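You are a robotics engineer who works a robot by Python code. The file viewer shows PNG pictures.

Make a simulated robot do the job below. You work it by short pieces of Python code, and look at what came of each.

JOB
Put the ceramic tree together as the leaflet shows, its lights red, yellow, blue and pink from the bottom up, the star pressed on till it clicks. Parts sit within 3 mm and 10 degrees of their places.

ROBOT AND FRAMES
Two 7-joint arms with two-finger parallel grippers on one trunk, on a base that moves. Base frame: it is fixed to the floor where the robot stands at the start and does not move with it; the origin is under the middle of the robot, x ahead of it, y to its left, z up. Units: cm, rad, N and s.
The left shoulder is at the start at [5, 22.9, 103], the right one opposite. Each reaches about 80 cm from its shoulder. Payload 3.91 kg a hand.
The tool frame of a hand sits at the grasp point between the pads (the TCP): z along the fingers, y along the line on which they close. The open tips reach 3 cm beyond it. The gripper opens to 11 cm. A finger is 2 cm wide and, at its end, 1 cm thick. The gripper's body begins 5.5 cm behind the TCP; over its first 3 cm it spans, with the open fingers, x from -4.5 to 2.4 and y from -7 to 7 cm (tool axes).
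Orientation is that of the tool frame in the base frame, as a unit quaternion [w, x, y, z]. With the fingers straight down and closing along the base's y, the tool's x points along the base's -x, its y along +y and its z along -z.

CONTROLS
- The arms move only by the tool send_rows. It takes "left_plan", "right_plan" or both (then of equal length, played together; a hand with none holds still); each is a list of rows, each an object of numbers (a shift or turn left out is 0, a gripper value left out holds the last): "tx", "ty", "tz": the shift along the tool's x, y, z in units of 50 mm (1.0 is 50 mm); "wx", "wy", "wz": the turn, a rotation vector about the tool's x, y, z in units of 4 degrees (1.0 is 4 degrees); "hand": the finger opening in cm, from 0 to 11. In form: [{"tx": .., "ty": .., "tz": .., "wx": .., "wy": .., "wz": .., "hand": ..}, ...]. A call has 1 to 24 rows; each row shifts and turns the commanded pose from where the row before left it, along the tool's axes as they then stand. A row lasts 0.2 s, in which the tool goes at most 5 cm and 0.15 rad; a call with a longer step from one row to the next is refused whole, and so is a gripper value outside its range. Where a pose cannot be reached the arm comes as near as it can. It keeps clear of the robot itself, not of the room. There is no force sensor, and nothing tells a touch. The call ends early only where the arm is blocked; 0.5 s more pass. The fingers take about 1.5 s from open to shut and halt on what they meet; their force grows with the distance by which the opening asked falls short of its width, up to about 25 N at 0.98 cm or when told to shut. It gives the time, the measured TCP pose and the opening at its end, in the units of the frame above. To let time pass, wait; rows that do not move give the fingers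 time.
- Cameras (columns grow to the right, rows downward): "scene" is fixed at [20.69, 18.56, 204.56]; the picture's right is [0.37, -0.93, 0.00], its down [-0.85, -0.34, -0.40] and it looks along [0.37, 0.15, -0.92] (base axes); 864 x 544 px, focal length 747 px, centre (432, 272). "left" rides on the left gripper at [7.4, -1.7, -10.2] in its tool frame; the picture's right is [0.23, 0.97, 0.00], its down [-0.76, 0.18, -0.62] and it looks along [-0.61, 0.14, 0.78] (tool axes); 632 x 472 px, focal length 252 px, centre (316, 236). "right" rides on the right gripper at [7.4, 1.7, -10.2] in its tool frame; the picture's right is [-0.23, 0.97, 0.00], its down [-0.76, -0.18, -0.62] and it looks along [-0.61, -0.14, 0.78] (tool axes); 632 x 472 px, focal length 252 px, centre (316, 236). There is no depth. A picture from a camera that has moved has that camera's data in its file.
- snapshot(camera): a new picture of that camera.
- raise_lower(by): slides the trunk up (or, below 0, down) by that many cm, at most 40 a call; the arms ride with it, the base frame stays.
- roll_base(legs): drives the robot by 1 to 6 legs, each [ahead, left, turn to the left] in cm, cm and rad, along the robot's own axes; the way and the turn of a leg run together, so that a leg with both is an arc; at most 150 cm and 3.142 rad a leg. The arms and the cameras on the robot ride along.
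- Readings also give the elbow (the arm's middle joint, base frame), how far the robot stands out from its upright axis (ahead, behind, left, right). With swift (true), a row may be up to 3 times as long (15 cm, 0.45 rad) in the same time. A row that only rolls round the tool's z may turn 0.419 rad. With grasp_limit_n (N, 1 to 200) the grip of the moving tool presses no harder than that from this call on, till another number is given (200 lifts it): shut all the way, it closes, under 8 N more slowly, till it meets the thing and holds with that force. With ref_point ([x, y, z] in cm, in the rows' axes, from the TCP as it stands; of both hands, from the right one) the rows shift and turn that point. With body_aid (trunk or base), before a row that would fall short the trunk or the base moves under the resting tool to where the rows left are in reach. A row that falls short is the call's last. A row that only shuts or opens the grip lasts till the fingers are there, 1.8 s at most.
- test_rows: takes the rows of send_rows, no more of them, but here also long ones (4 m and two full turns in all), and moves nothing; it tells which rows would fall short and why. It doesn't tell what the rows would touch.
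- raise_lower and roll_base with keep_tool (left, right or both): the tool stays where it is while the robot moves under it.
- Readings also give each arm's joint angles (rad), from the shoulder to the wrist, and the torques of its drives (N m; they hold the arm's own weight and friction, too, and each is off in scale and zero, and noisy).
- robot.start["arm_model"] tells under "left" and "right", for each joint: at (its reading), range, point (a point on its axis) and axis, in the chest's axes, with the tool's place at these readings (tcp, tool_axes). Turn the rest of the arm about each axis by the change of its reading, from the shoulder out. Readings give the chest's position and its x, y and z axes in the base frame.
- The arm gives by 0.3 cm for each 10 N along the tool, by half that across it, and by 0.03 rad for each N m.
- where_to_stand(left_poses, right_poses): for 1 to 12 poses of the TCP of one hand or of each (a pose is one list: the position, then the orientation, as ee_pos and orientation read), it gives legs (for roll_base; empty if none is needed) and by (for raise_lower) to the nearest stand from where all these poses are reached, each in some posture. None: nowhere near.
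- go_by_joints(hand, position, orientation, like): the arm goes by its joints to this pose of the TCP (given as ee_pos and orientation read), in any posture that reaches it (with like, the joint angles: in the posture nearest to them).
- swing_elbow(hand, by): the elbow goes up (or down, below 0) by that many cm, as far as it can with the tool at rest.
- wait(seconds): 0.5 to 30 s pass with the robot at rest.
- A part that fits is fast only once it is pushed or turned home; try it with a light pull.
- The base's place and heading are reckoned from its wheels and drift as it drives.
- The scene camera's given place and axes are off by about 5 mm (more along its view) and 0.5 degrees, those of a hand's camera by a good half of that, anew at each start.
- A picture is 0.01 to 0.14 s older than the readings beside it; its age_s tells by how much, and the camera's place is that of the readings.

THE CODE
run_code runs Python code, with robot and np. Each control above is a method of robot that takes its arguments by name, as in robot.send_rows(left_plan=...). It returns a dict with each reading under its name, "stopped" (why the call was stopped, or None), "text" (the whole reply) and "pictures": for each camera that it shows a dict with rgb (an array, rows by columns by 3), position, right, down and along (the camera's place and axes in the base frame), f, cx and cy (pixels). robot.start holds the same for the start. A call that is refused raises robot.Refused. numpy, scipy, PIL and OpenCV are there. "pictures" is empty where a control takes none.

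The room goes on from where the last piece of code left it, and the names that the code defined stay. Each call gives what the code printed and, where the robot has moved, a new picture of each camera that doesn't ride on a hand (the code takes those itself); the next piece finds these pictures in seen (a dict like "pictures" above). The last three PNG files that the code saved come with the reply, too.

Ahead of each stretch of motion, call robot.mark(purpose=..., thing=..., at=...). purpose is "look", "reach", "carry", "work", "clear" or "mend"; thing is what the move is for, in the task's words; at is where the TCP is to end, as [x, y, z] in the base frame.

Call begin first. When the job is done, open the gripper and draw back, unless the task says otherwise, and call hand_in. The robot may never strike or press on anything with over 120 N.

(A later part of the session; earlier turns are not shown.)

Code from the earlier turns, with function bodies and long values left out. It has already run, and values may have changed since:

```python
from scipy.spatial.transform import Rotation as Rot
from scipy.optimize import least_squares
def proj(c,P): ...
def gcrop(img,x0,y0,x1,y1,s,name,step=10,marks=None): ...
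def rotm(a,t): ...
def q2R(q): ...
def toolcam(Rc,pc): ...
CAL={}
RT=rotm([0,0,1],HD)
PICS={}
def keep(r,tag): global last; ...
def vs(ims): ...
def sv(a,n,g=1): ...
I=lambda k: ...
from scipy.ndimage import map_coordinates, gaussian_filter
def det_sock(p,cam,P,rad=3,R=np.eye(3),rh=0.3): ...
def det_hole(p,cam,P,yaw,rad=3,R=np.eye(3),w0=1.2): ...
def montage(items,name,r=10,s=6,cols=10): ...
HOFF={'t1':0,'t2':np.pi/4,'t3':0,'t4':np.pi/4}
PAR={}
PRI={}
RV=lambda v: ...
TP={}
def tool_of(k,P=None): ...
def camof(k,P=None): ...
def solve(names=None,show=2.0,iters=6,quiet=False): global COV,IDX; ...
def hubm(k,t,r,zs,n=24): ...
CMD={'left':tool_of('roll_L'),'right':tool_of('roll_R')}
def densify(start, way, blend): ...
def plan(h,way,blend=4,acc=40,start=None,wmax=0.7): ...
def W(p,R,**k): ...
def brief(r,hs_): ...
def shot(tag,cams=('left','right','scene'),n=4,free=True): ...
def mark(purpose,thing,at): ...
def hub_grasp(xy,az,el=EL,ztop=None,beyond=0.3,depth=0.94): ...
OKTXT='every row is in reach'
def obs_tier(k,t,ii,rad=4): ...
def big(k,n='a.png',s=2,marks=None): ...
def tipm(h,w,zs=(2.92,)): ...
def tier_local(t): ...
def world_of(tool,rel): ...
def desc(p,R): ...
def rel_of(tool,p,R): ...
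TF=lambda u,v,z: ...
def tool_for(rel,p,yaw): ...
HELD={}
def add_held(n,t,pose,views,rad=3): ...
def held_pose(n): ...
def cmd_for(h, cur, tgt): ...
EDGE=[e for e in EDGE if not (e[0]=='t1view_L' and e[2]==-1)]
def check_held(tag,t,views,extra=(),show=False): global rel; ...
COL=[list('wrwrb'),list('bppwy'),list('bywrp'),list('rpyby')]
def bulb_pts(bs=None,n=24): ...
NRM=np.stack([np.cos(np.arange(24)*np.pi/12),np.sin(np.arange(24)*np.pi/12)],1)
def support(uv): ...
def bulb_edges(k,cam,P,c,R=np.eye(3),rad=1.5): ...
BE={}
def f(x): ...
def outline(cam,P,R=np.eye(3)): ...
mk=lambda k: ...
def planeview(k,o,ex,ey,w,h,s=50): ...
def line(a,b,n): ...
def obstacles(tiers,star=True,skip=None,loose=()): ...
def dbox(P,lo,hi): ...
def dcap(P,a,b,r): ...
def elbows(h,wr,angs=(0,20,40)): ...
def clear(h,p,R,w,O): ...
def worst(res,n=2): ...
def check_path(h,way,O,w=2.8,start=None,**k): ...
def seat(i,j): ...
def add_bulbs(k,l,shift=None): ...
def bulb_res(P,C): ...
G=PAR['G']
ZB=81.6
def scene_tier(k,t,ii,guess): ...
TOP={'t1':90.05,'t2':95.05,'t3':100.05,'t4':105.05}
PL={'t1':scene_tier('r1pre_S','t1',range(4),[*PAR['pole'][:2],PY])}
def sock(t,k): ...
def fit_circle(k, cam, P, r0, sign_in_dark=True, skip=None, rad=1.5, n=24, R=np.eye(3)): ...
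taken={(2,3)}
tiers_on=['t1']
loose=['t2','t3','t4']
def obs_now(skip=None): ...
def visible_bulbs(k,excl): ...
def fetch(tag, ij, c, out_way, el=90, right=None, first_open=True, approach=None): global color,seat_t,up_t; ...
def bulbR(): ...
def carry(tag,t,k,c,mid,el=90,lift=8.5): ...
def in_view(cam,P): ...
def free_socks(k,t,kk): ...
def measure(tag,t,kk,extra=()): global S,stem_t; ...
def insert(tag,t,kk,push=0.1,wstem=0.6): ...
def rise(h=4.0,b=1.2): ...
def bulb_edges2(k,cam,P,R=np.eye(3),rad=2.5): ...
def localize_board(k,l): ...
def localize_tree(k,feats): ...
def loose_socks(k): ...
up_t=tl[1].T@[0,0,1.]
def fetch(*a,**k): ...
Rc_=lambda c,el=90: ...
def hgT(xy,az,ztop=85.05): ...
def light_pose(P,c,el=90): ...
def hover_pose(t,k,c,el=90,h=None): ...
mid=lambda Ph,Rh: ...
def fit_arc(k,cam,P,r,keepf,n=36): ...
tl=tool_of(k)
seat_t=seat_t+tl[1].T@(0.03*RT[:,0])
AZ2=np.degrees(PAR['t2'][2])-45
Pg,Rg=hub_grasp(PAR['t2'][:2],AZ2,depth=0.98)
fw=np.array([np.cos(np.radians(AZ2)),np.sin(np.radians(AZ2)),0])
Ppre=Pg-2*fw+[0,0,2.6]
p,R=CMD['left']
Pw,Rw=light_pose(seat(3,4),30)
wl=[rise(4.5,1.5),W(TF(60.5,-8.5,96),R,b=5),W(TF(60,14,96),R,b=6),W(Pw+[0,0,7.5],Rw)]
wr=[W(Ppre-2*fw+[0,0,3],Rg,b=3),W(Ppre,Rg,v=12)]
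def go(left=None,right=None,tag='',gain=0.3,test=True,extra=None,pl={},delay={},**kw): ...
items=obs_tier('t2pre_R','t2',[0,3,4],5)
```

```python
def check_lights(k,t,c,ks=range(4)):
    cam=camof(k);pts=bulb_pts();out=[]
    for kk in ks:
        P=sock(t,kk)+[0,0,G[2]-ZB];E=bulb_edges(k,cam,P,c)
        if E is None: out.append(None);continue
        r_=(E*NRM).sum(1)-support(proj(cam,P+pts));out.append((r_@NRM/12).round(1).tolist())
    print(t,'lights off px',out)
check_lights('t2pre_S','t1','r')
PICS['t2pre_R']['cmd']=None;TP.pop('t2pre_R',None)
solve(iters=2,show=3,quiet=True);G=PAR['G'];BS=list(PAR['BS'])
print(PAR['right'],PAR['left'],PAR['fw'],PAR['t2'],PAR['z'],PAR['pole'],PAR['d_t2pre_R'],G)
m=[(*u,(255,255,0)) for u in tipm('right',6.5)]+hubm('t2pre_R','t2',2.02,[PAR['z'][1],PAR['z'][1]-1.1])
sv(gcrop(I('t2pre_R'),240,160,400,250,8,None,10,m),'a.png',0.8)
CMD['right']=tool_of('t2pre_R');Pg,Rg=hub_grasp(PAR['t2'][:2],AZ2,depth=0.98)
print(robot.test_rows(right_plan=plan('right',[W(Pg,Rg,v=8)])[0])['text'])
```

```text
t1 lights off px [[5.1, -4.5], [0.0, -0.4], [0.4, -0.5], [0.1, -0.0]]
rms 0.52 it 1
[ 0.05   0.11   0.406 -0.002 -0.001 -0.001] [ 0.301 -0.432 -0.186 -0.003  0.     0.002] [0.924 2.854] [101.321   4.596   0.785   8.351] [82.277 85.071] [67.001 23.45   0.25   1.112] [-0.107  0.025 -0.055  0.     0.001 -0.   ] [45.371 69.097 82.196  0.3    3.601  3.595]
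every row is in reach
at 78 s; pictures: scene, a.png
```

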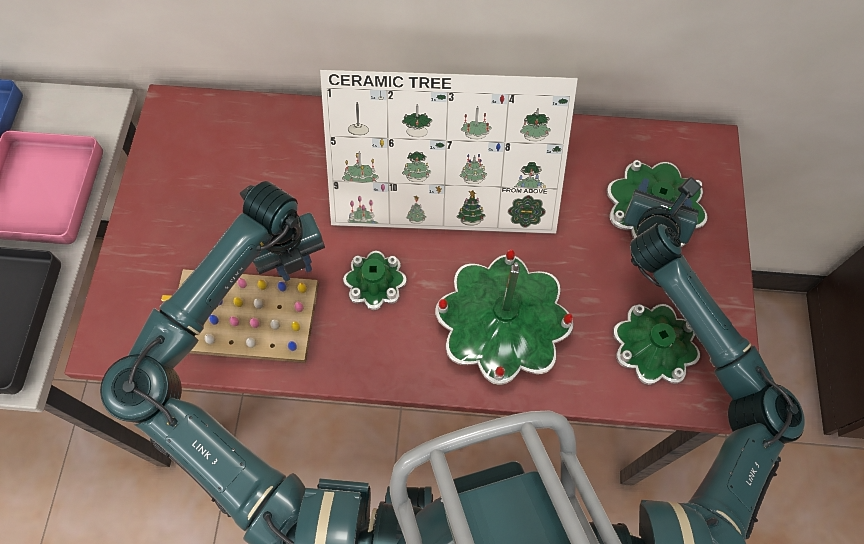

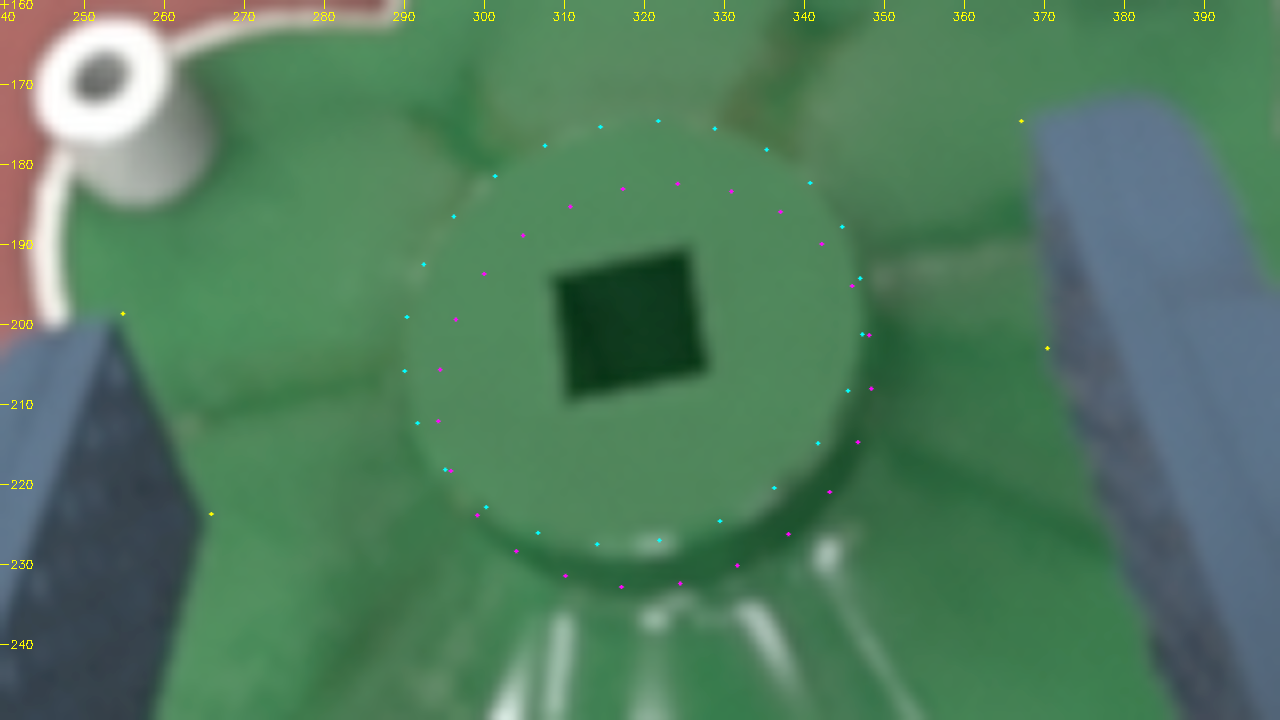

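```python
r=go(right=[W(Pg,Rg,v=8)],tag='t2grip',extra=[{'hand':0}],grasp_limit_n=200)
shot('t2grip',cams=('right','scene'))
tl=tool_of('t2grip_R')
g=rel_of(tl,np.array([*PAR['t2'][:2],PAR['z'][1]]),rotm([0,0,1],PAR['t2'][2]));print(g[0])
def fit_inhand(k,t,guess,ii,rad=5,name='b.png',lean=0.01):
    h=PICS[k]['cam'];cam=toolcam(*CAL[h]);Lp=tier_local(t);p,R=guess;R00=R.copy()
    for it in range(2):
        ob=[];items=[]
        for i in ii:
            P=p+R@Lp[i];pr=proj(cam,P)[0]
            if i<4: uv,s=det_sock(PICS[k],cam,P,rad if it==0 else 2,R)
            else: uv,s,yw,w=det_hole(PICS[k],cam,P,HOFF[t],rad if it==0 else 2,R)
            ob.append((i,uv));items.append((k,f'{t}.{i}',uv,pr))
        f=lambda x:np.concatenate([(proj(cam,p+x[:3]+RV(x[3:])@R@Lp[i])[0]-uv)/0.2 for i,uv in ob]+[np.cross((RV(x[3:])@R)[:,2],R00[:,2])/lean])
        o=least_squares(f,np.zeros(6));p=p+o.x[:3];R=RV(o.x[3:])@R
    if name: montage(items,name,r=16,s=6)
    print('in hand',p,'res',o.fun.round(1))
    return p,R
rel=fit_inhand('t2grip_R','t2',g,[0,3,4]);print(desc(*world_of(tl,rel)),np.degrees(PAR['t2'][2]))
_=big('t2grip_R');print(r['right_joint torques'])
```

```text
5 rows t=80.7 right pos [99.78  4.62 86.31] off [ 0.15  0.02 -0.11] rot [ 0.002 -0.005 -0.002] w 4.16 q [ 1.14  0.59 -1.07  1.33 -2.83  1.12  1.07] elbow [63.79, -17.54, 92.97] chestz 103.22 
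[-0.247  0.027  2.026]
in hand [-0.239 -0.023  2.13 ] res [ 0.  -0.1 -0.  -0.1  0.   0.1 -0.   0.4 -0.1]
hub [101.41   4.65  85.02] yaw 45.2 axis lean deg [ 0.23 -0.05] 44.97765660920182
[16.12, 1.27, 5.76, 2.4, -0.39, -0.32, -0.22]
at 81 s; pictures: scene, b.png, a.png
```

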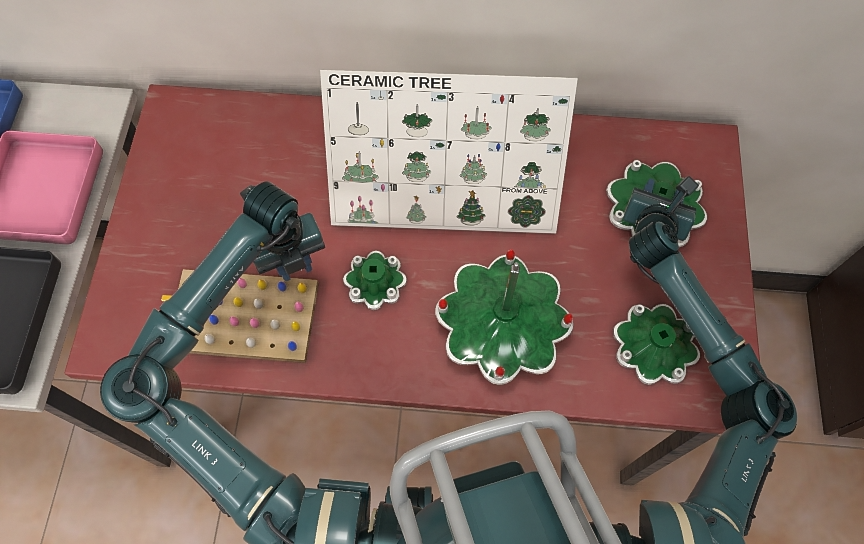

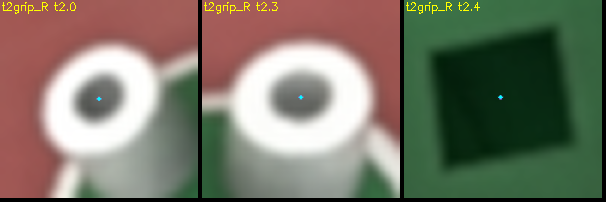

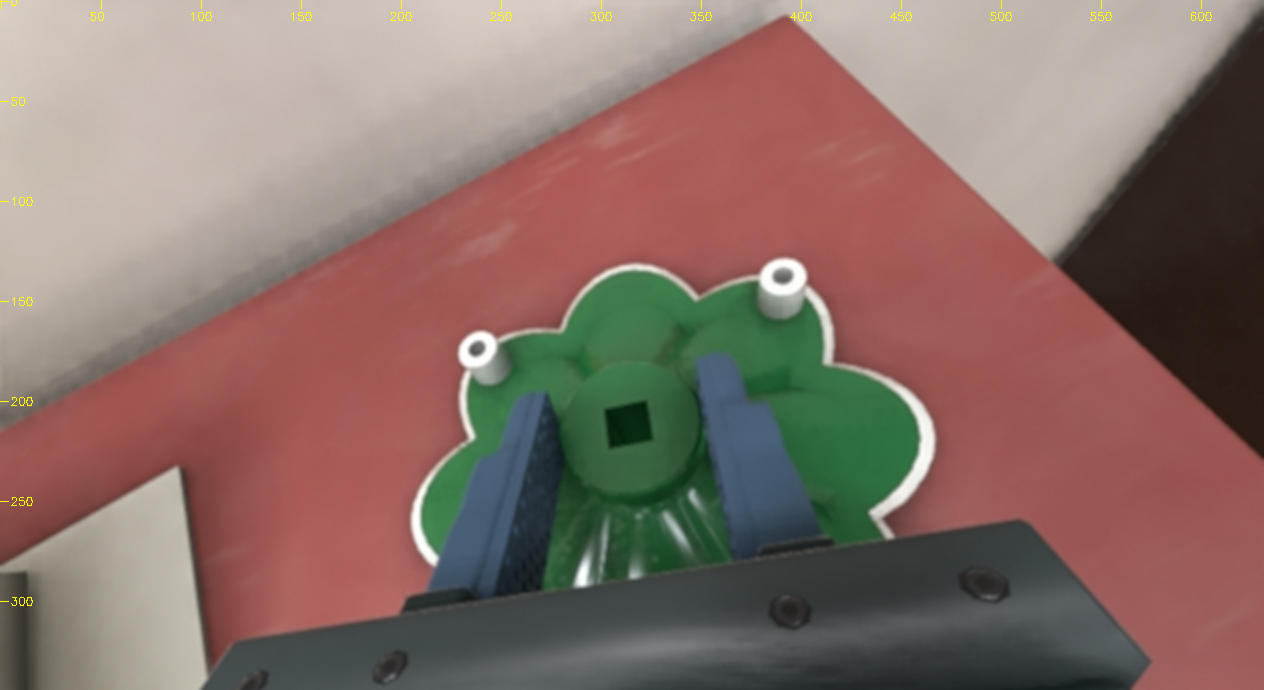

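```python
pole=PAR['pole'][:2].copy();PY=np.radians(14.5)
CMD['right']=(0.5*(CMD['right'][0]+tl[0]),CMD['right'][1])
def tier_clear(h,way,t,rel):
    pos,R,_=densify(CMD[h],way,4);hub=pos+R.apply(rel[0]);rr=PAR[t][3]+1.4
    d=np.linalg.norm(hub[:,:2]-pole,axis=1);near=d<rr+2
    O=obs_now();L_=O['leaflet'][0];dl=min(np.linalg.norm(np.stack([np.maximum(np.linalg.norm(L_[:,:2]-x[:2],axis=1)-rr,0),np.maximum(np.abs(L_[:,2]-x[2]+2.5)-2.5,0)],1),axis=1).min() for x in hub[::10])
    print('lowest underside near pole',(hub[near,2].min()-5).round(2),'leaflet',round(dl,1))
Pa,Ra=tool_for(rel,[*pole,113.55],PY+np.pi/4)
p0,R0c=CMD['right']
way=[W(p0+[0,0,10],R0c,b=7),W(TF(78,-23,115.3),Rc_(-8,32),b=14),W(Pa,Ra,v=18)]
tier_clear('right',way,'t2',rel);check_path('right',way,obs_now(),w=4.2)
mark('carry','second tier',Pa-[0,0,18.5])
r=go(right=way,tag='t2over',gain=0,pl=dict(acc=30))
shot('t2over',free=False)
tl=tool_of('t2over_R');rel=fit_inhand('t2over_R','t2',rel,[0,3,4],lean=0.02);print(desc(*world_of(tl,rel)),pole)
_=big('t2over_R')
```

```text
lowest underside near pole 108.55 leaflet 9.2
path clearance [(-0.2, 'looset2', 'finger', 0), (4.9, 'pole', 'finger', 576), (8.2, 'looset3', 'fore', 0), (9.9, 'leaflet', 'body', 0)]
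19 rows t=84.9 right pos [ 65.15  23.15 114.84] off [-0.22  0.14 -0.03] rot [-0.001  0.002 -0.008] w 4.16 q [ 2.22  0.26 -1.44  1.9  -1.9   1.75  1.62] elbow [60.3, -8.64, 122.16] chestz 103.27 
in hand [-0.238 -0.028  2.131] res [-0.   0.   0.   0.   0.  -0.   0.  -0.1  0. ]
hub [ 66.81  23.59 113.51] yaw 59.1 axis lean deg [-0.    0.09] [67.001 23.45 ]
at 85 s; pictures: scene, b.png, a.png
```

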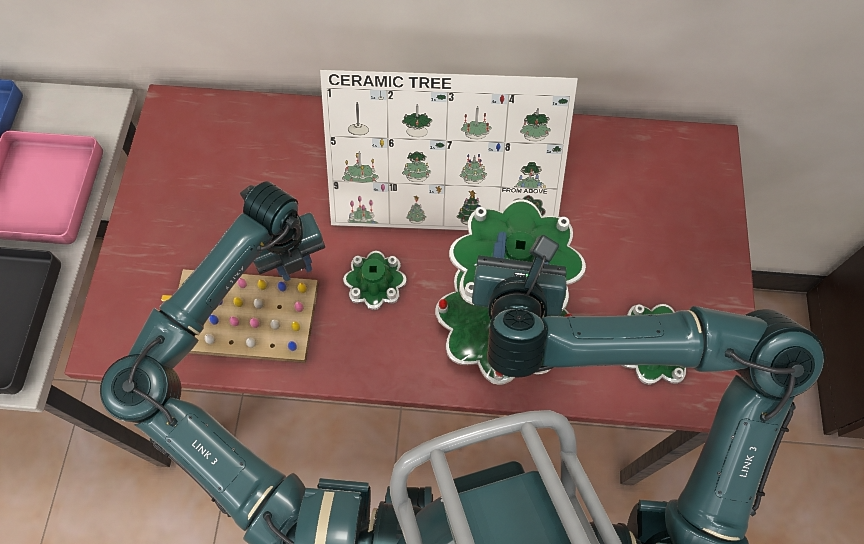

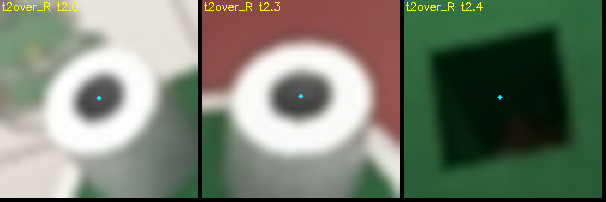

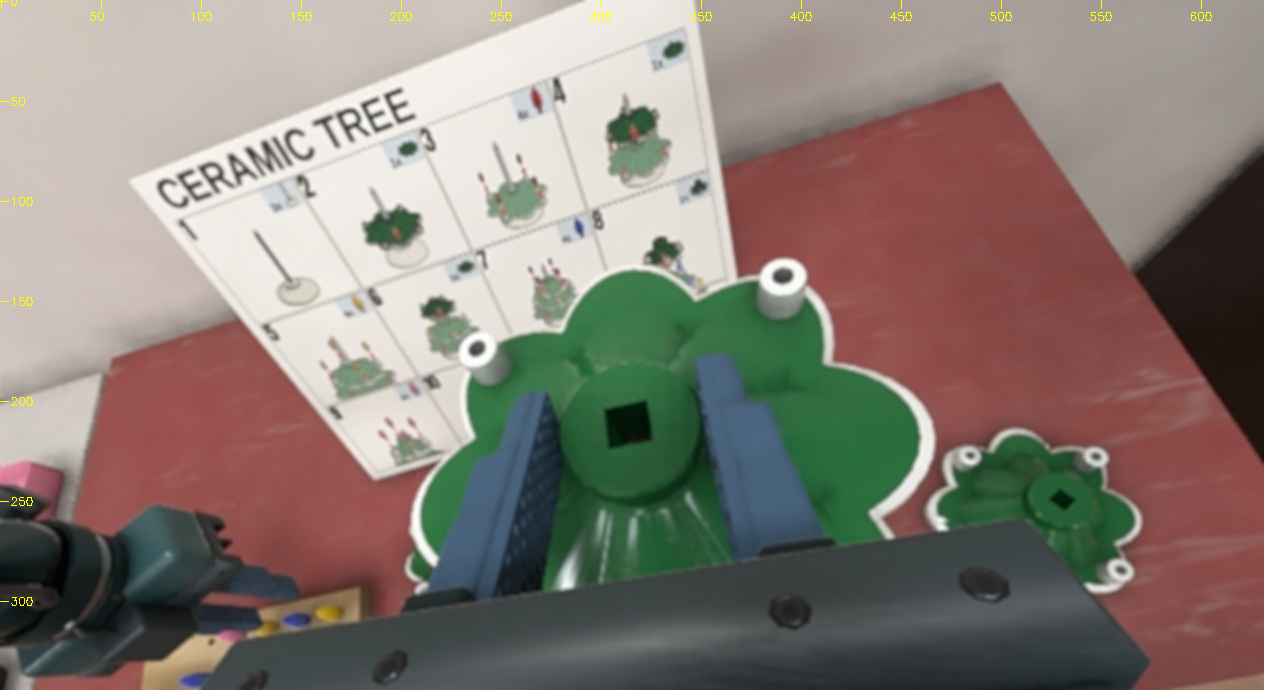

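```python
def shift_between(k1,k2,x0,y0,x1,y1):
    a=I(k1)[y0:y1,x0:x1].astype(np.float32).mean(2);b=I(k2).astype(np.float32).mean(2)
    X,Y=np.meshgrid(np.arange(x0,x1),np.arange(y0,y1))
    o=least_squares(lambda x:(map_coordinates(b,[Y+x[1],X+x[0]],order=3)*x[2]+x[3]-a).ravel(),[0.01,0.01,1,0],loss='soft_l1',f_scale=5);return o.x[:2].round(2)
print('t1 rim shift since placing',shift_between('r1pre_S','t2pre_S',445,335,485,370),shift_between('r1pre_S','t2pre_S',525,262,565,300),'pole tip',shift_between('r1pre_S','t2pre_S',509,262,521,276))
cur=check_held('t2over','t2',{'t2over_R':[0,3,4],'t2over_S':[0,3,4]},[('t3',[0,2,3,4])],True)
print(PAR['d_t2over_R'],[ (n,held_pose(n)[0].round(2)) for n in ('t1sh','t1down')])
```

```text
t1 rim shift since placing [ 0.03 -0.2 ] [ 0.03 -0.21] pole tip [-0.01  0.01]
in hand [-0.238 -0.028  2.131] res [-0.  0.  0.  0. -0. -0.  0. -0.  0.]
by reading: hub [ 66.8   23.59 113.51] yaw 59.1 axis lean deg [-0.01  0.09]
t2over_R t3 hole yaw-sock -0.8 w 1.09
rms 0.51 it 1
  big ('s_S', 'edge', 101, 1) [2.9]
  big ('r1pre_L', 'bulb', 3, 1) [ 2.2 -0.6  0.   0.   1.2 -1.7 -1.3  0.5 -0.8 -1.1 -1.1 -0.8 -1.  -0.7 -1.4  0.8 -0.3  0.4 -0.   1.6  2.5  2.7  2.2  1.8]
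by pictures: hub [ 66.82  23.55 113.48] yaw 59.1 axis lean deg [-0.16  0.05] off pole [-0.18  0.1 ] torques [12.32, 1.97, 6.21, -4.31, -1.48, 0.19, -0.07]
[ 0.015 -0.044 -0.028  0.001 -0.002  0.002] [('t1sh', array([ 66.96,  23.45, 109.95])), ('t1down', array([66.95, 23.42, 90.06]))]
at 85 s; pictures: c.png
```

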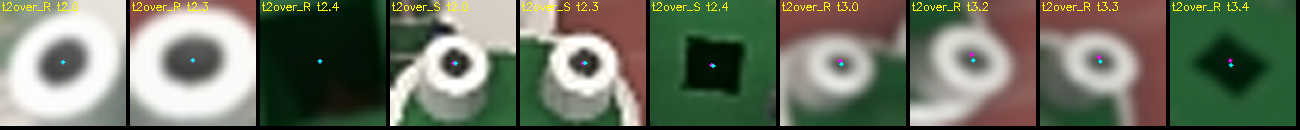

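```python
P1,R1=cmd_for('right',cur,(np.array([pole[0]-0.02,pole[1],113.0]),rotm([0,0,1],PY+np.pi/4)))
r=go(right=[W(P1,R1,v=4,b=0.25),W(P1-[0,0,2.2],R1,v=4)],tag='t2pin',gain=0)
shot('t2pin',cams=('right','scene'),free=False)
cur=check_held('t2pin','t2',{'t2pin_R':[0,3,4],'t2pin_S':[0,3,4]},[('t3',[0,2,3,4])],True)
```

```text
4 rows t=86.2 right pos [ 65.49  23.07 112.31] off [-0.05  0.17  0.12] rot [ 0.001  0.001 -0.004] w 4.16 q [ 2.18  0.27 -1.48  1.96 -1.94  1.74  1.67] elbow [61.01, -8.86, 121.13] chestz 103.27 
in hand [-0.248 -0.025  2.132] res [-0.   0.   0.   0.  -0.  -0.  -0.  -0.1 -0. ]
by reading: hub [ 67.16  23.48 110.93] yaw 59.7 axis lean deg [ 0.06 -0.06]
t2pin_R t3 hole yaw-sock 1.6 w 1.11
rms 0.51 it 1
  big ('s_S', 'edge', 101, 1) [2.9]
  big ('r1pre_L', 'bulb', 3, 1) [ 2.2 -0.6  0.   0.   1.2 -1.7 -1.3  0.5 -0.8 -1.1 -1.1 -0.8 -1.  -0.7 -1.4  0.8 -0.3  0.4 -0.   1.6  2.5  2.7  2.2  1.8]
by pictures: hub [ 67.08  23.49 110.87] yaw 59.7 axis lean deg [-0.13 -0.05] off pole [0.08 0.04] torques [12.58, 2.02, 6.32, -3.69, -1.4, 0.32, -0.04]
at 86 s; pictures: scene, c.png
```

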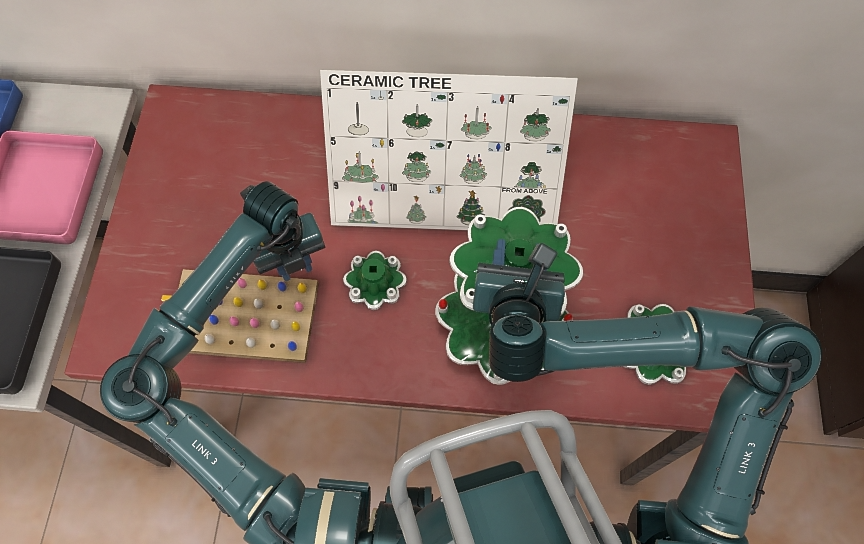

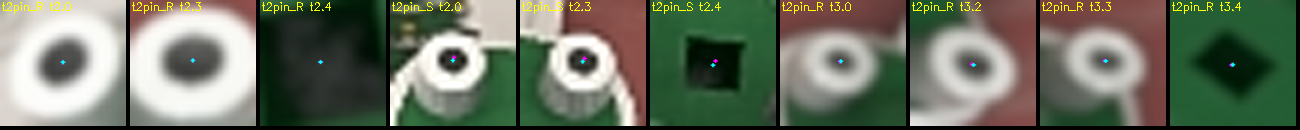

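```python
FREE_EDGE=[e for e in EDGE if e[0]=='s_S' and e[1]>=99 and e[2]==1];EDGE=[e for e in EDGE if not(e[0]=='s_S' and e[1]>=99 and e[2]==1)];BE.pop(('r1pre_L',3,1),None)
p,R=CMD['right'];d=np.r_[0.7*(pole-[0.02,0]-cur[0][:2]),-0.12]
r=go(right=[W(p+d,R,v=1.5,b=0.05),W(p+d-[0,0,0.95],R,v=2)],tag='t2sh',gain=0)
shot('t2sh',cams=('right','scene'),free=False)
cur=check_held('t2sh','t2',{'t2sh_R':[0,3,4],'t2sh_S':[0,3,4]},[('t3',[0,2,3,4])],True)
```

```text
4 rows t=87.3 right pos [ 65.44  23.   111.16] off [-0.02  0.13  0.04] rot [ 0.001  0.003 -0.004] w 4.16 q [ 2.16  0.27 -1.49  1.98 -1.96  1.74  1.7 ] elbow [61.51, -8.64, 120.51] chestz 103.27 
in hand [-0.251 -0.025  2.135] res [-0.  0.  0.  0. -0. -0. -0. -0. -0.]
by reading: hub [ 67.11  23.41 109.83] yaw 59.7 axis lean deg [ 0.12 -0.06]
t2sh_R t3 hole yaw-sock 1.7 w 1.11
rms 0.48 it 1
by pictures: hub [ 67.02  23.45 109.76] yaw 59.7 axis lean deg [-0.09 -0.02] off pole [0.02 0.  ] torques [11.99, 1.25, 6.39, -3.6, -1.49, 0.3, -0.08]
at 87 s; pictures: scene, c.png
```

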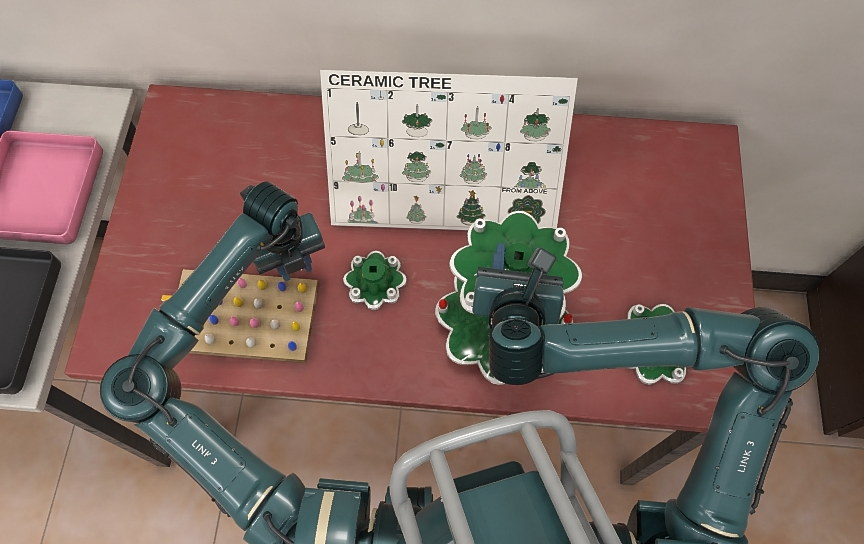

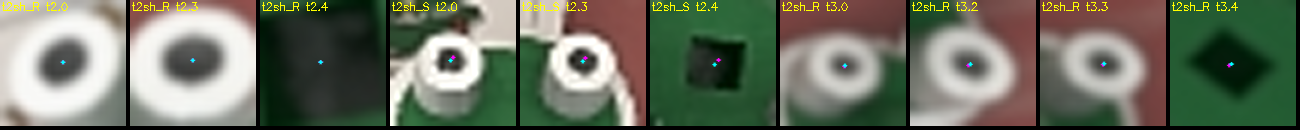

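```python
p0,R0c=CMD['right']
r=go(right=[W(p0-[0,0,cur[0][2]-95.8],R0c,v=8,b=0),W(p0-[0,0,cur[0][2]-94.88],R0c,v=2)],tag='t2down',gain=0,pl=dict(acc=15))
shot('t2down',cams=('right','scene'),free=False)
cur=check_held('t2down','t2',{'t2down_R':[0,3],'t2down_S':[0,3]},[],True)
_=big('t2down_R')
```

```text
14 rows t=90.3 right pos [65.53 23.02 96.5 ] off [0.07 0.15 0.26] rot [ 0.001 -0.001 -0.004] w 4.16 q [ 1.94  0.22 -1.75  2.16 -2.25  1.7   1.99] elbow [64.24, -5.93, 114.4] chestz 103.38 
in hand [-0.251 -0.024  2.133] res [ 0.  0.  0. -0. -0. -0. -0.]
by reading: hub [67.13 23.42 95.16] yaw 59.7 axis lean deg [-0.09 -0.09]
rms 0.48 it 5
by pictures: hub [68.57 23.97 97.36] yaw 61.6 axis lean deg [22.1   6.22] off pole [1.57 0.52] torques [9.81, 0.13, 4.06, -1.6, -0.56, 0.26, 0.06]
at 90 s; pictures: scene, c.png, a.png
```

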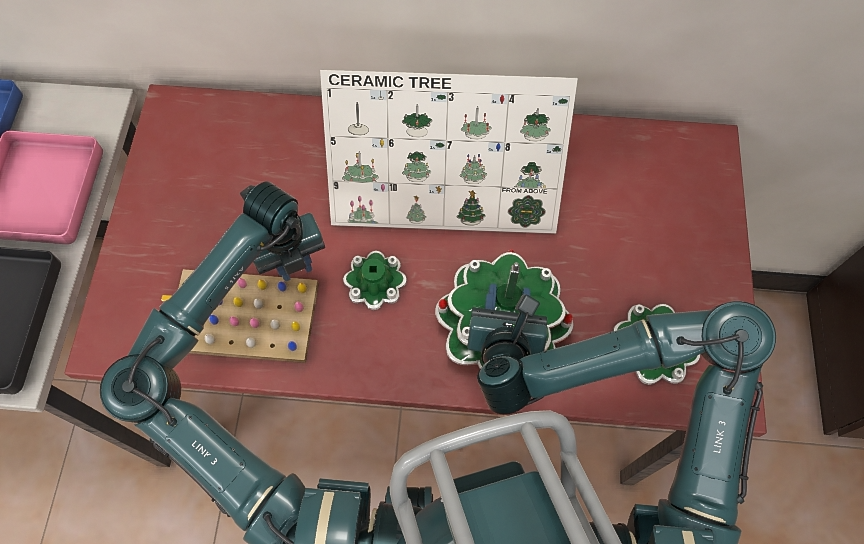

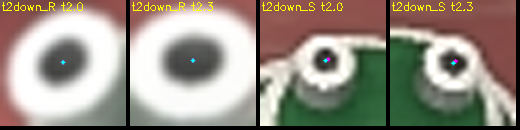

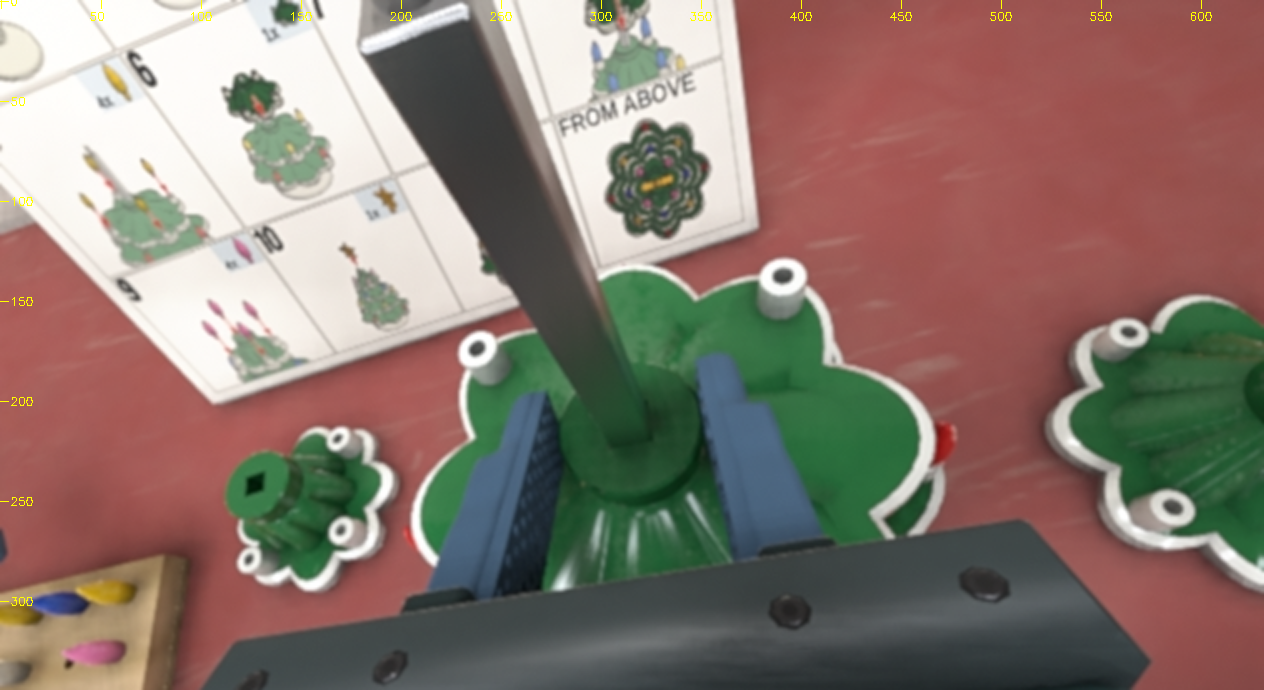

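```python
HELD.pop('t2down');PAR.pop('h_t2down');PAR['d_t2down_R']=np.zeros(6)
tiers_on.append('t2');loose.remove('t2')
CMD['right']=(np.array(last['right_ee_pos'])-[0,0,0.25],CMD['right'][1])
p0,R0c=CMD['right']
wr=[W(p0-3.9*RT[:,0]+[0,0,3.0],R0c,v=12,b=1.5),W(TF(65.7,-4.5,101),Rc_(-2.6,35),b=4),W(TF(73,-15,101),Rc_(10,36),b=6,hand=6.5),W(TF(72,-29,96),Rc_(29.7,32))]
check_path('right',wr,obs_now(),w=5.5);print(robot.test_rows(right_plan=plan('right',wr)[0])['text'])
```

```text
path clearance [(0.6, 't2', 'finger', 12), (1.4, 'pole', 'finger', 120), (3.9, 't1', 'finger', 0), (5.6, 'lights', 'body', 0)]
every row is in reach
at 90 s; pictures: scene
```

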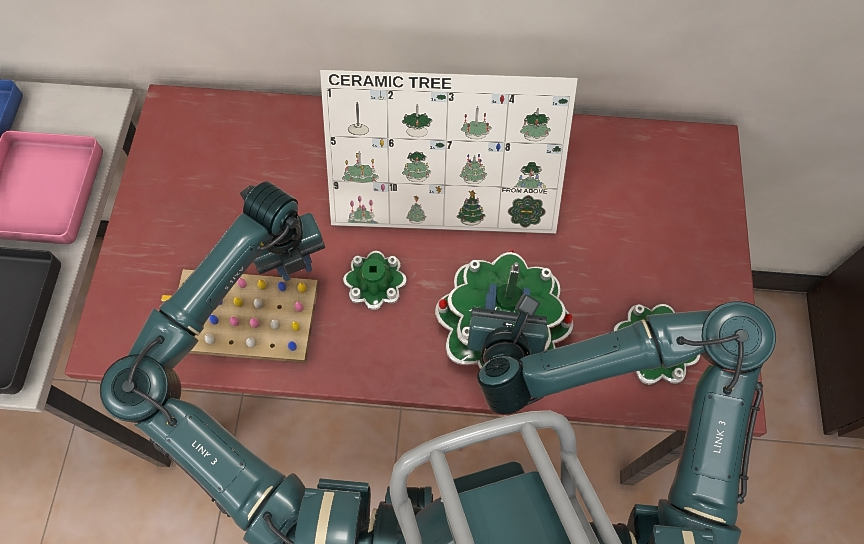

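```python
wr[0]=W(p0-4.4*RT[:,0]+[0,0,3.2],R0c,v=12,b=1.5);wr[1]=W(TF(65.0,-4.5,101),Rc_(-2.6,36),b=4)
check_path('right',wr,obs_now(),w=5.5);assert robot.test_rows(right_plan=plan('right',wr)[0])['text']==OKTXT
mark('clear','second tier',wr[-1]['p']);keep(robot.send_rows(right_plan=[{'hand':5.5}]),'open')
HOV=2.6
def fetch(tag,ij,c,out_way,el=90,right=None,first_open=None,delay={}):
    global seat_t,up_t,color
    color={'r':'red','y':'yellow','b':'blue','p':'pink'}[COL[ij[0]][ij[1]]]
    Pk,Rk=light_pose(seat(*ij),c,el)
    way=out_way+([W(Pk+[0,0,7.5],Rk,b=4.2)] if out_way else [])+[W(Pk+[0,0,2.0],Rk,v=16,b=0 if out_way else 1),W(Pk,Rk,v=7)]
    check_path('left',way,obs_now())
    if first_open:
        mark('clear',first_open,way[0]['p']);keep(robot.send_rows(left_plan=[{'hand':2.8}]),'open')
    mark('reach',color+' light',Pk)
    if right:
        go(left=way,right=right,tag=tag+'grip',gain=0.2,delay=delay);keep(robot.send_rows(left_plan=[{'hand':0}],grasp_limit_n=12),tag+'grip')
    else: go(left=way,tag=tag+'grip',extra=[{'hand':0}],grasp_limit_n=12,gain=0.2)
    shot(tag+'grip',cams=('left',));k=tag+'grip_L'
    tl=localize_board(k,visible_bulbs(k,ij));CMD['left']=tl
    seat_t=tl[1].T@(seat(*ij)-tl[0]);up_t=tl[1].T@[0,0,1.];print('seat in tool',seat_t,'width',last['left_width']);taken.add(ij);seat_t[1]=0.02
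    assert 1.2<last['left_width']<1.5
fetch('y1',(3,4),30,[],right=wr,delay={'left':8})
shot('wait3',cams=('right','scene'))
PL['t2']=scene_tier('wait3_S','t2',range(4),[*pole,PY+np.pi/4])
def dry(t,k,c,mid,el=90,lift=8.5):
    Ph,Rh=hover_pose(t,k,c,el);p,R=CMD['left']
    way=[W(p+[0,0,2.0],R,v=8,b=0.4),W(p+[0,0,lift],R,b=5.5)]+mid(Ph,Rh)+[W(Ph,Rh,v=12)]
    check_path('left',way,obs_now(),w=1.4);rows=plan('left',way)[0];print(len(rows),robot.test_rows(left_plan=rows[:24])['text'])
    pos,R,_=densify(CMD['left'],way,4);E=pos+R.apply(seat_t-1.2*up_t);O=obs_now()
    print('stem clearance',sorted([(round(float(min(np.linalg.norm(P-e,axis=1).min() for e in E[60:560:5])-r-0.3),1),n) for n,(P,r) in O.items()])[:3])
mid=lambda Ph,Rh:[W(Ph+[0,0,1.6]+TF(1,6,0),Rh,b=4)]
dry('t2',0,35,mid,lift=10)
_=big('wait3_R')
```

```text
path clearance [(0.6, 't2', 'finger', 12), (1.9, 'pole', 'finger', 12), (3.9, 't1', 'finger', 0), (5.6, 'lights', 'body', 0)]
path clearance [(4.9, 'looset4', 'finger', 564), (10.8, 'star', 'body', 576), (11.6, 'leaflet', 'finger', 564), (16.8, 'lights', 'body', 588)]
13 rows t=94.5 left pos [60.11 58.63 84.84] off [0.17 0.08 0.02] rot [ 0.001 -0.002 -0.005] w 2.78 q [ 1.7   1.06 -1.73  1.61 -1.51  1.52  1.06] elbow [30.53, 64.21, 105.16] chestz 103.42 
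t=94.5 right pos [77.06 -6.65 95.87] off [-0.28 -0.07 -0.13] rot [ 0.006  0.002 -0.009] w 6.46 q [ 1.9   1.63 -1.8   2.18 -1.58  0.65  0.07] elbow [44.74, -39.53, 103.03] chestz 103.42 
board fix [ 0.137  0.015 -0.08  -0.001 -0.    -0.001] rms 0.8 bulbs 6 of 6
seat in tool [-0.222 -0.104  3.147] width 1.4
t2 placed [67.113 23.492] 59.57 res [ 0.07  0.06  0.04 -0.04 -0.03 -0.05 -0.08  0.05]
path clearance [(3.9, 'pole', 'body', 588), (4.3, 't2', 'finger', 588), (5.4, 'looset4', 'finger', 0), (7.2, 'lights', 'finger', 564)]
13 every row is in reach
stem clearance [(3.6, 't2'), (7.1, 'looset4'), (7.4, 'lights')]
at 96 s; pictures: scene, a.png
```

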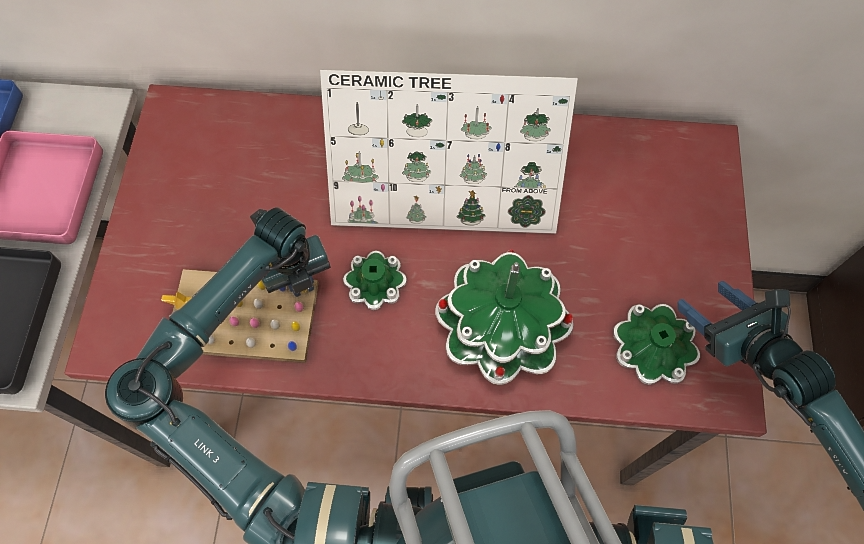

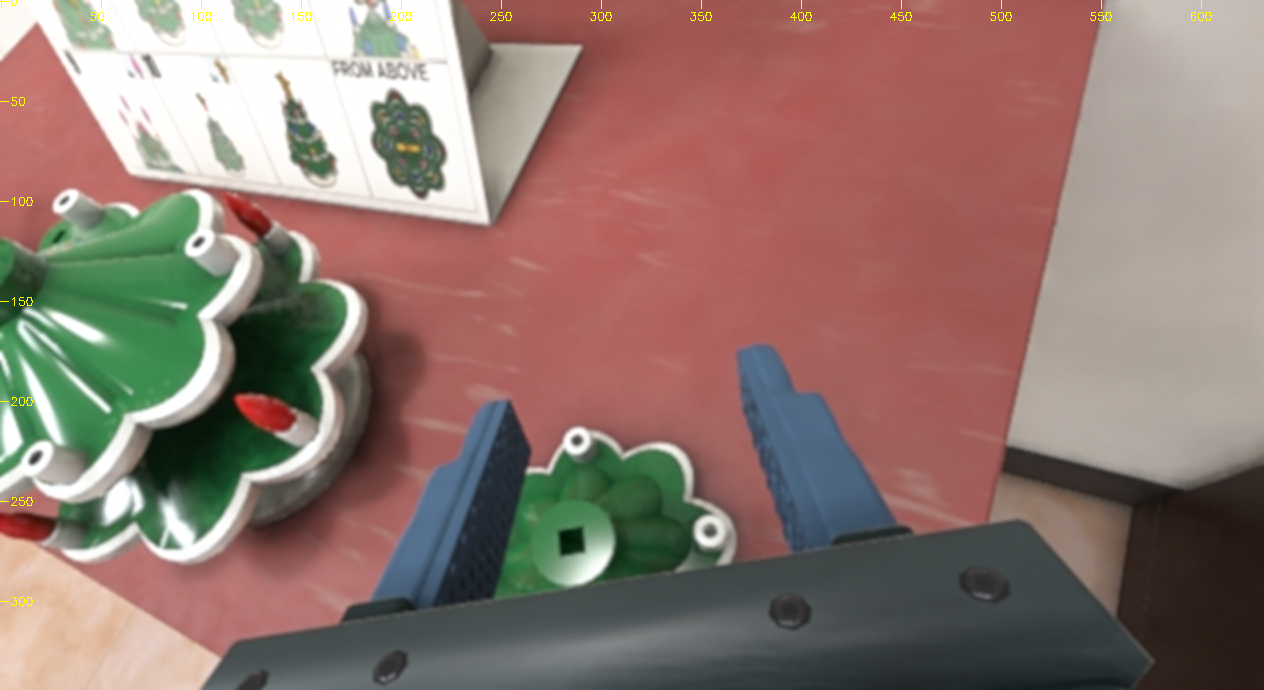

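```python
k='wait3_R'
items=obs_tier(k,'t3',[0,3,4],5)
Rz=lambda a:rotm([0,0,1],a)
items+=add_held('t2set','t2',(np.array([67.05,23.47,95.15]),Rz(PL['t2'][2])),{'wait3_R':[0,2,3],'wait3_S':[0,1,2,3]},rad=4)
montage(items,'c.png',r=14,s=5)
PRI['h_t2set']=(PAR['h_t2set'].copy(),np.array([5,5,5,.01,.01,.1]))
solve(names=['d_wait3_R','h_t2set'],quiet=True,show=2.6);print(desc(*held_pose('t2set')),PAR['d_wait3_R'],PAR['z'],np.sqrt(np.diag(COV))[6:9])
cam=camof(k)
m=[(*u,(0,255,255)) for kk in (0,2,3) for u in outline(cam,sock('t1',kk)+[0,0,G[2]-ZB])]
_=gcrop(I(k),0,85,200,290,6,'a.png',10,m)
```

```text
wait3_R t3 hole yaw-sock 0.4 w 1.1
rms 0.48 it 1
hub [67.03 23.49 95.24] yaw 59.6 axis lean deg [0.04 0.07] [-0.001  0.037  0.016  0.001  0.    -0.001] [82.277 85.071] [0.026 0.018 0.055]
at 96 s; pictures: c.png, a.png
```

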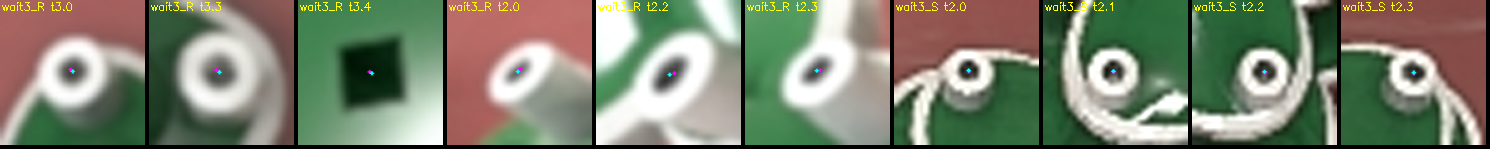

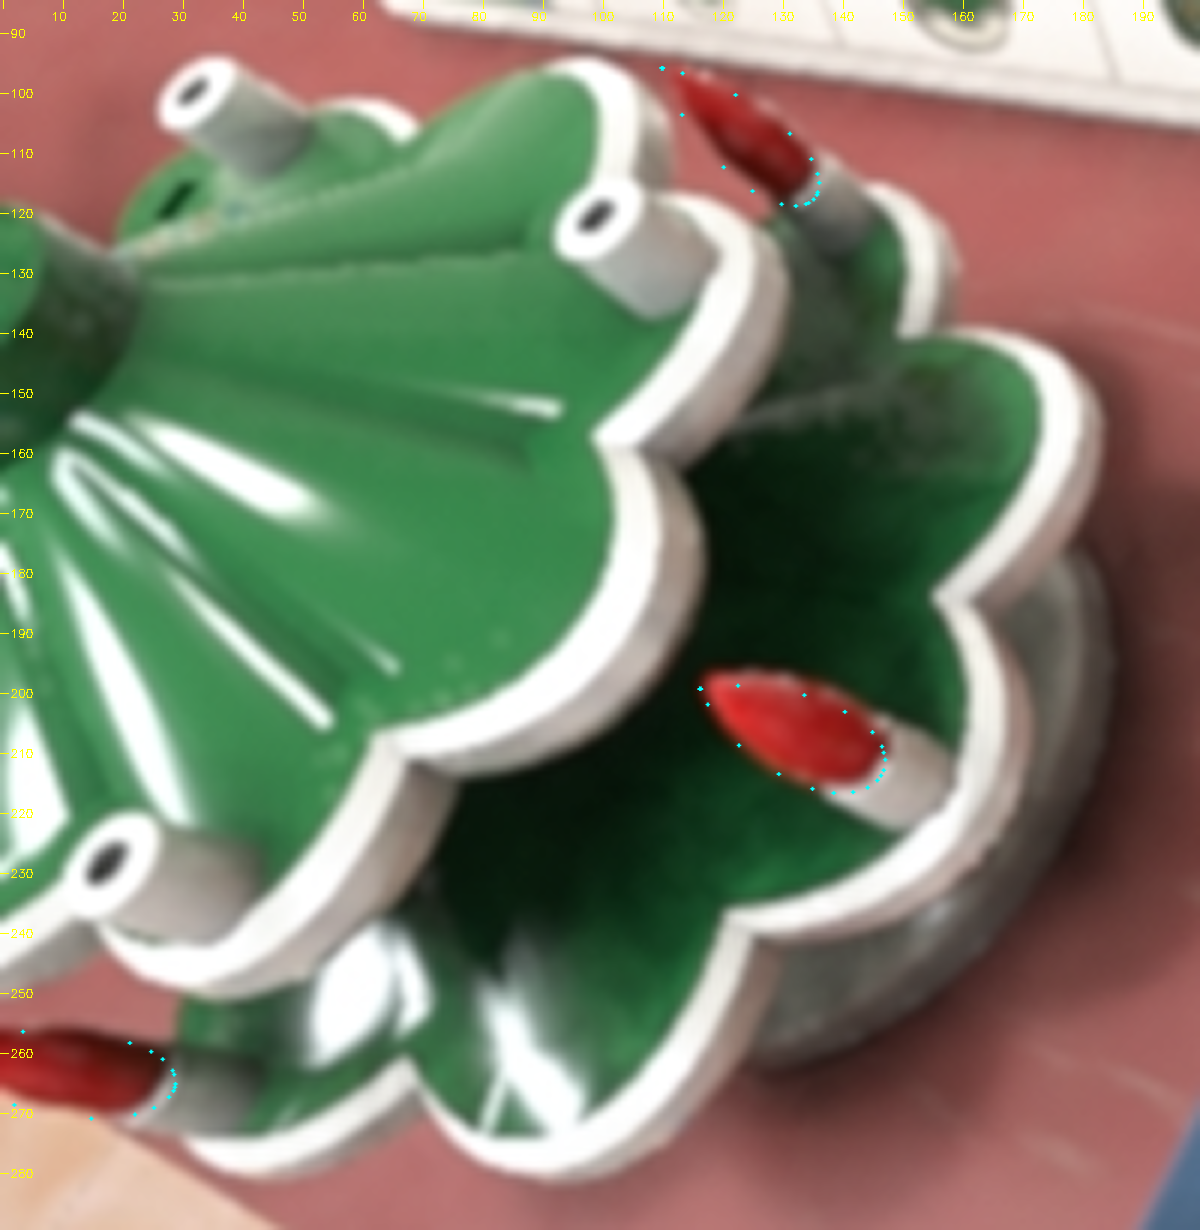

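```python
TOP.update(t2=95.2,t3=100.3,t4=105.4);DZS=PAR['z'][0]-PAR['z'][1]
PL['t2']=scene_tier('wait3_S','t2',range(4),[*pole,PY+np.pi/4])
carry('y1','t2',0,35,mid,lift=10)
measure('y1','t2',0,loose_socks('y1over_L'))
```

```text
t2 placed [67.053 23.484] 59.57 res [ 0.03  0.01 -0.01 -0.01  0.01 -0.01 -0.03  0.  ]
path clearance [(3.8, 'pole', 'body', 588), (4.3, 't2', 'finger', 588), (5.4, 'looset4', 'finger', 0), (7.2, 'lights', 'finger', 576)]
13 rows t=98.9 left pos [71.54 30.82 98.26] off [ 0.14 -0.05  0.11] rot [ 0.001 -0.002 -0.002] w 1.4 q [ 1.89  0.28 -1.62  1.29 -1.29  1.7   1.63] elbow [47.93, 48.86, 112.98] chestz 103.41 
tree fix [ 0.067  0.086 -0.008 -0.     0.     0.   ] res [ 0.  -0.6  0.2  0.2 -0.1  0.2]
hole r 0.368 rms 0.07 vs map [-0.01 -0.02  0.  ]; stem shift px [-1.79 -1.21] cm [ 0.06  -0.136  0.   ]
hole minus stem end [-0.085 -0.181 -1.646]
at 99 s; pictures: scene, b.png, a.png
```

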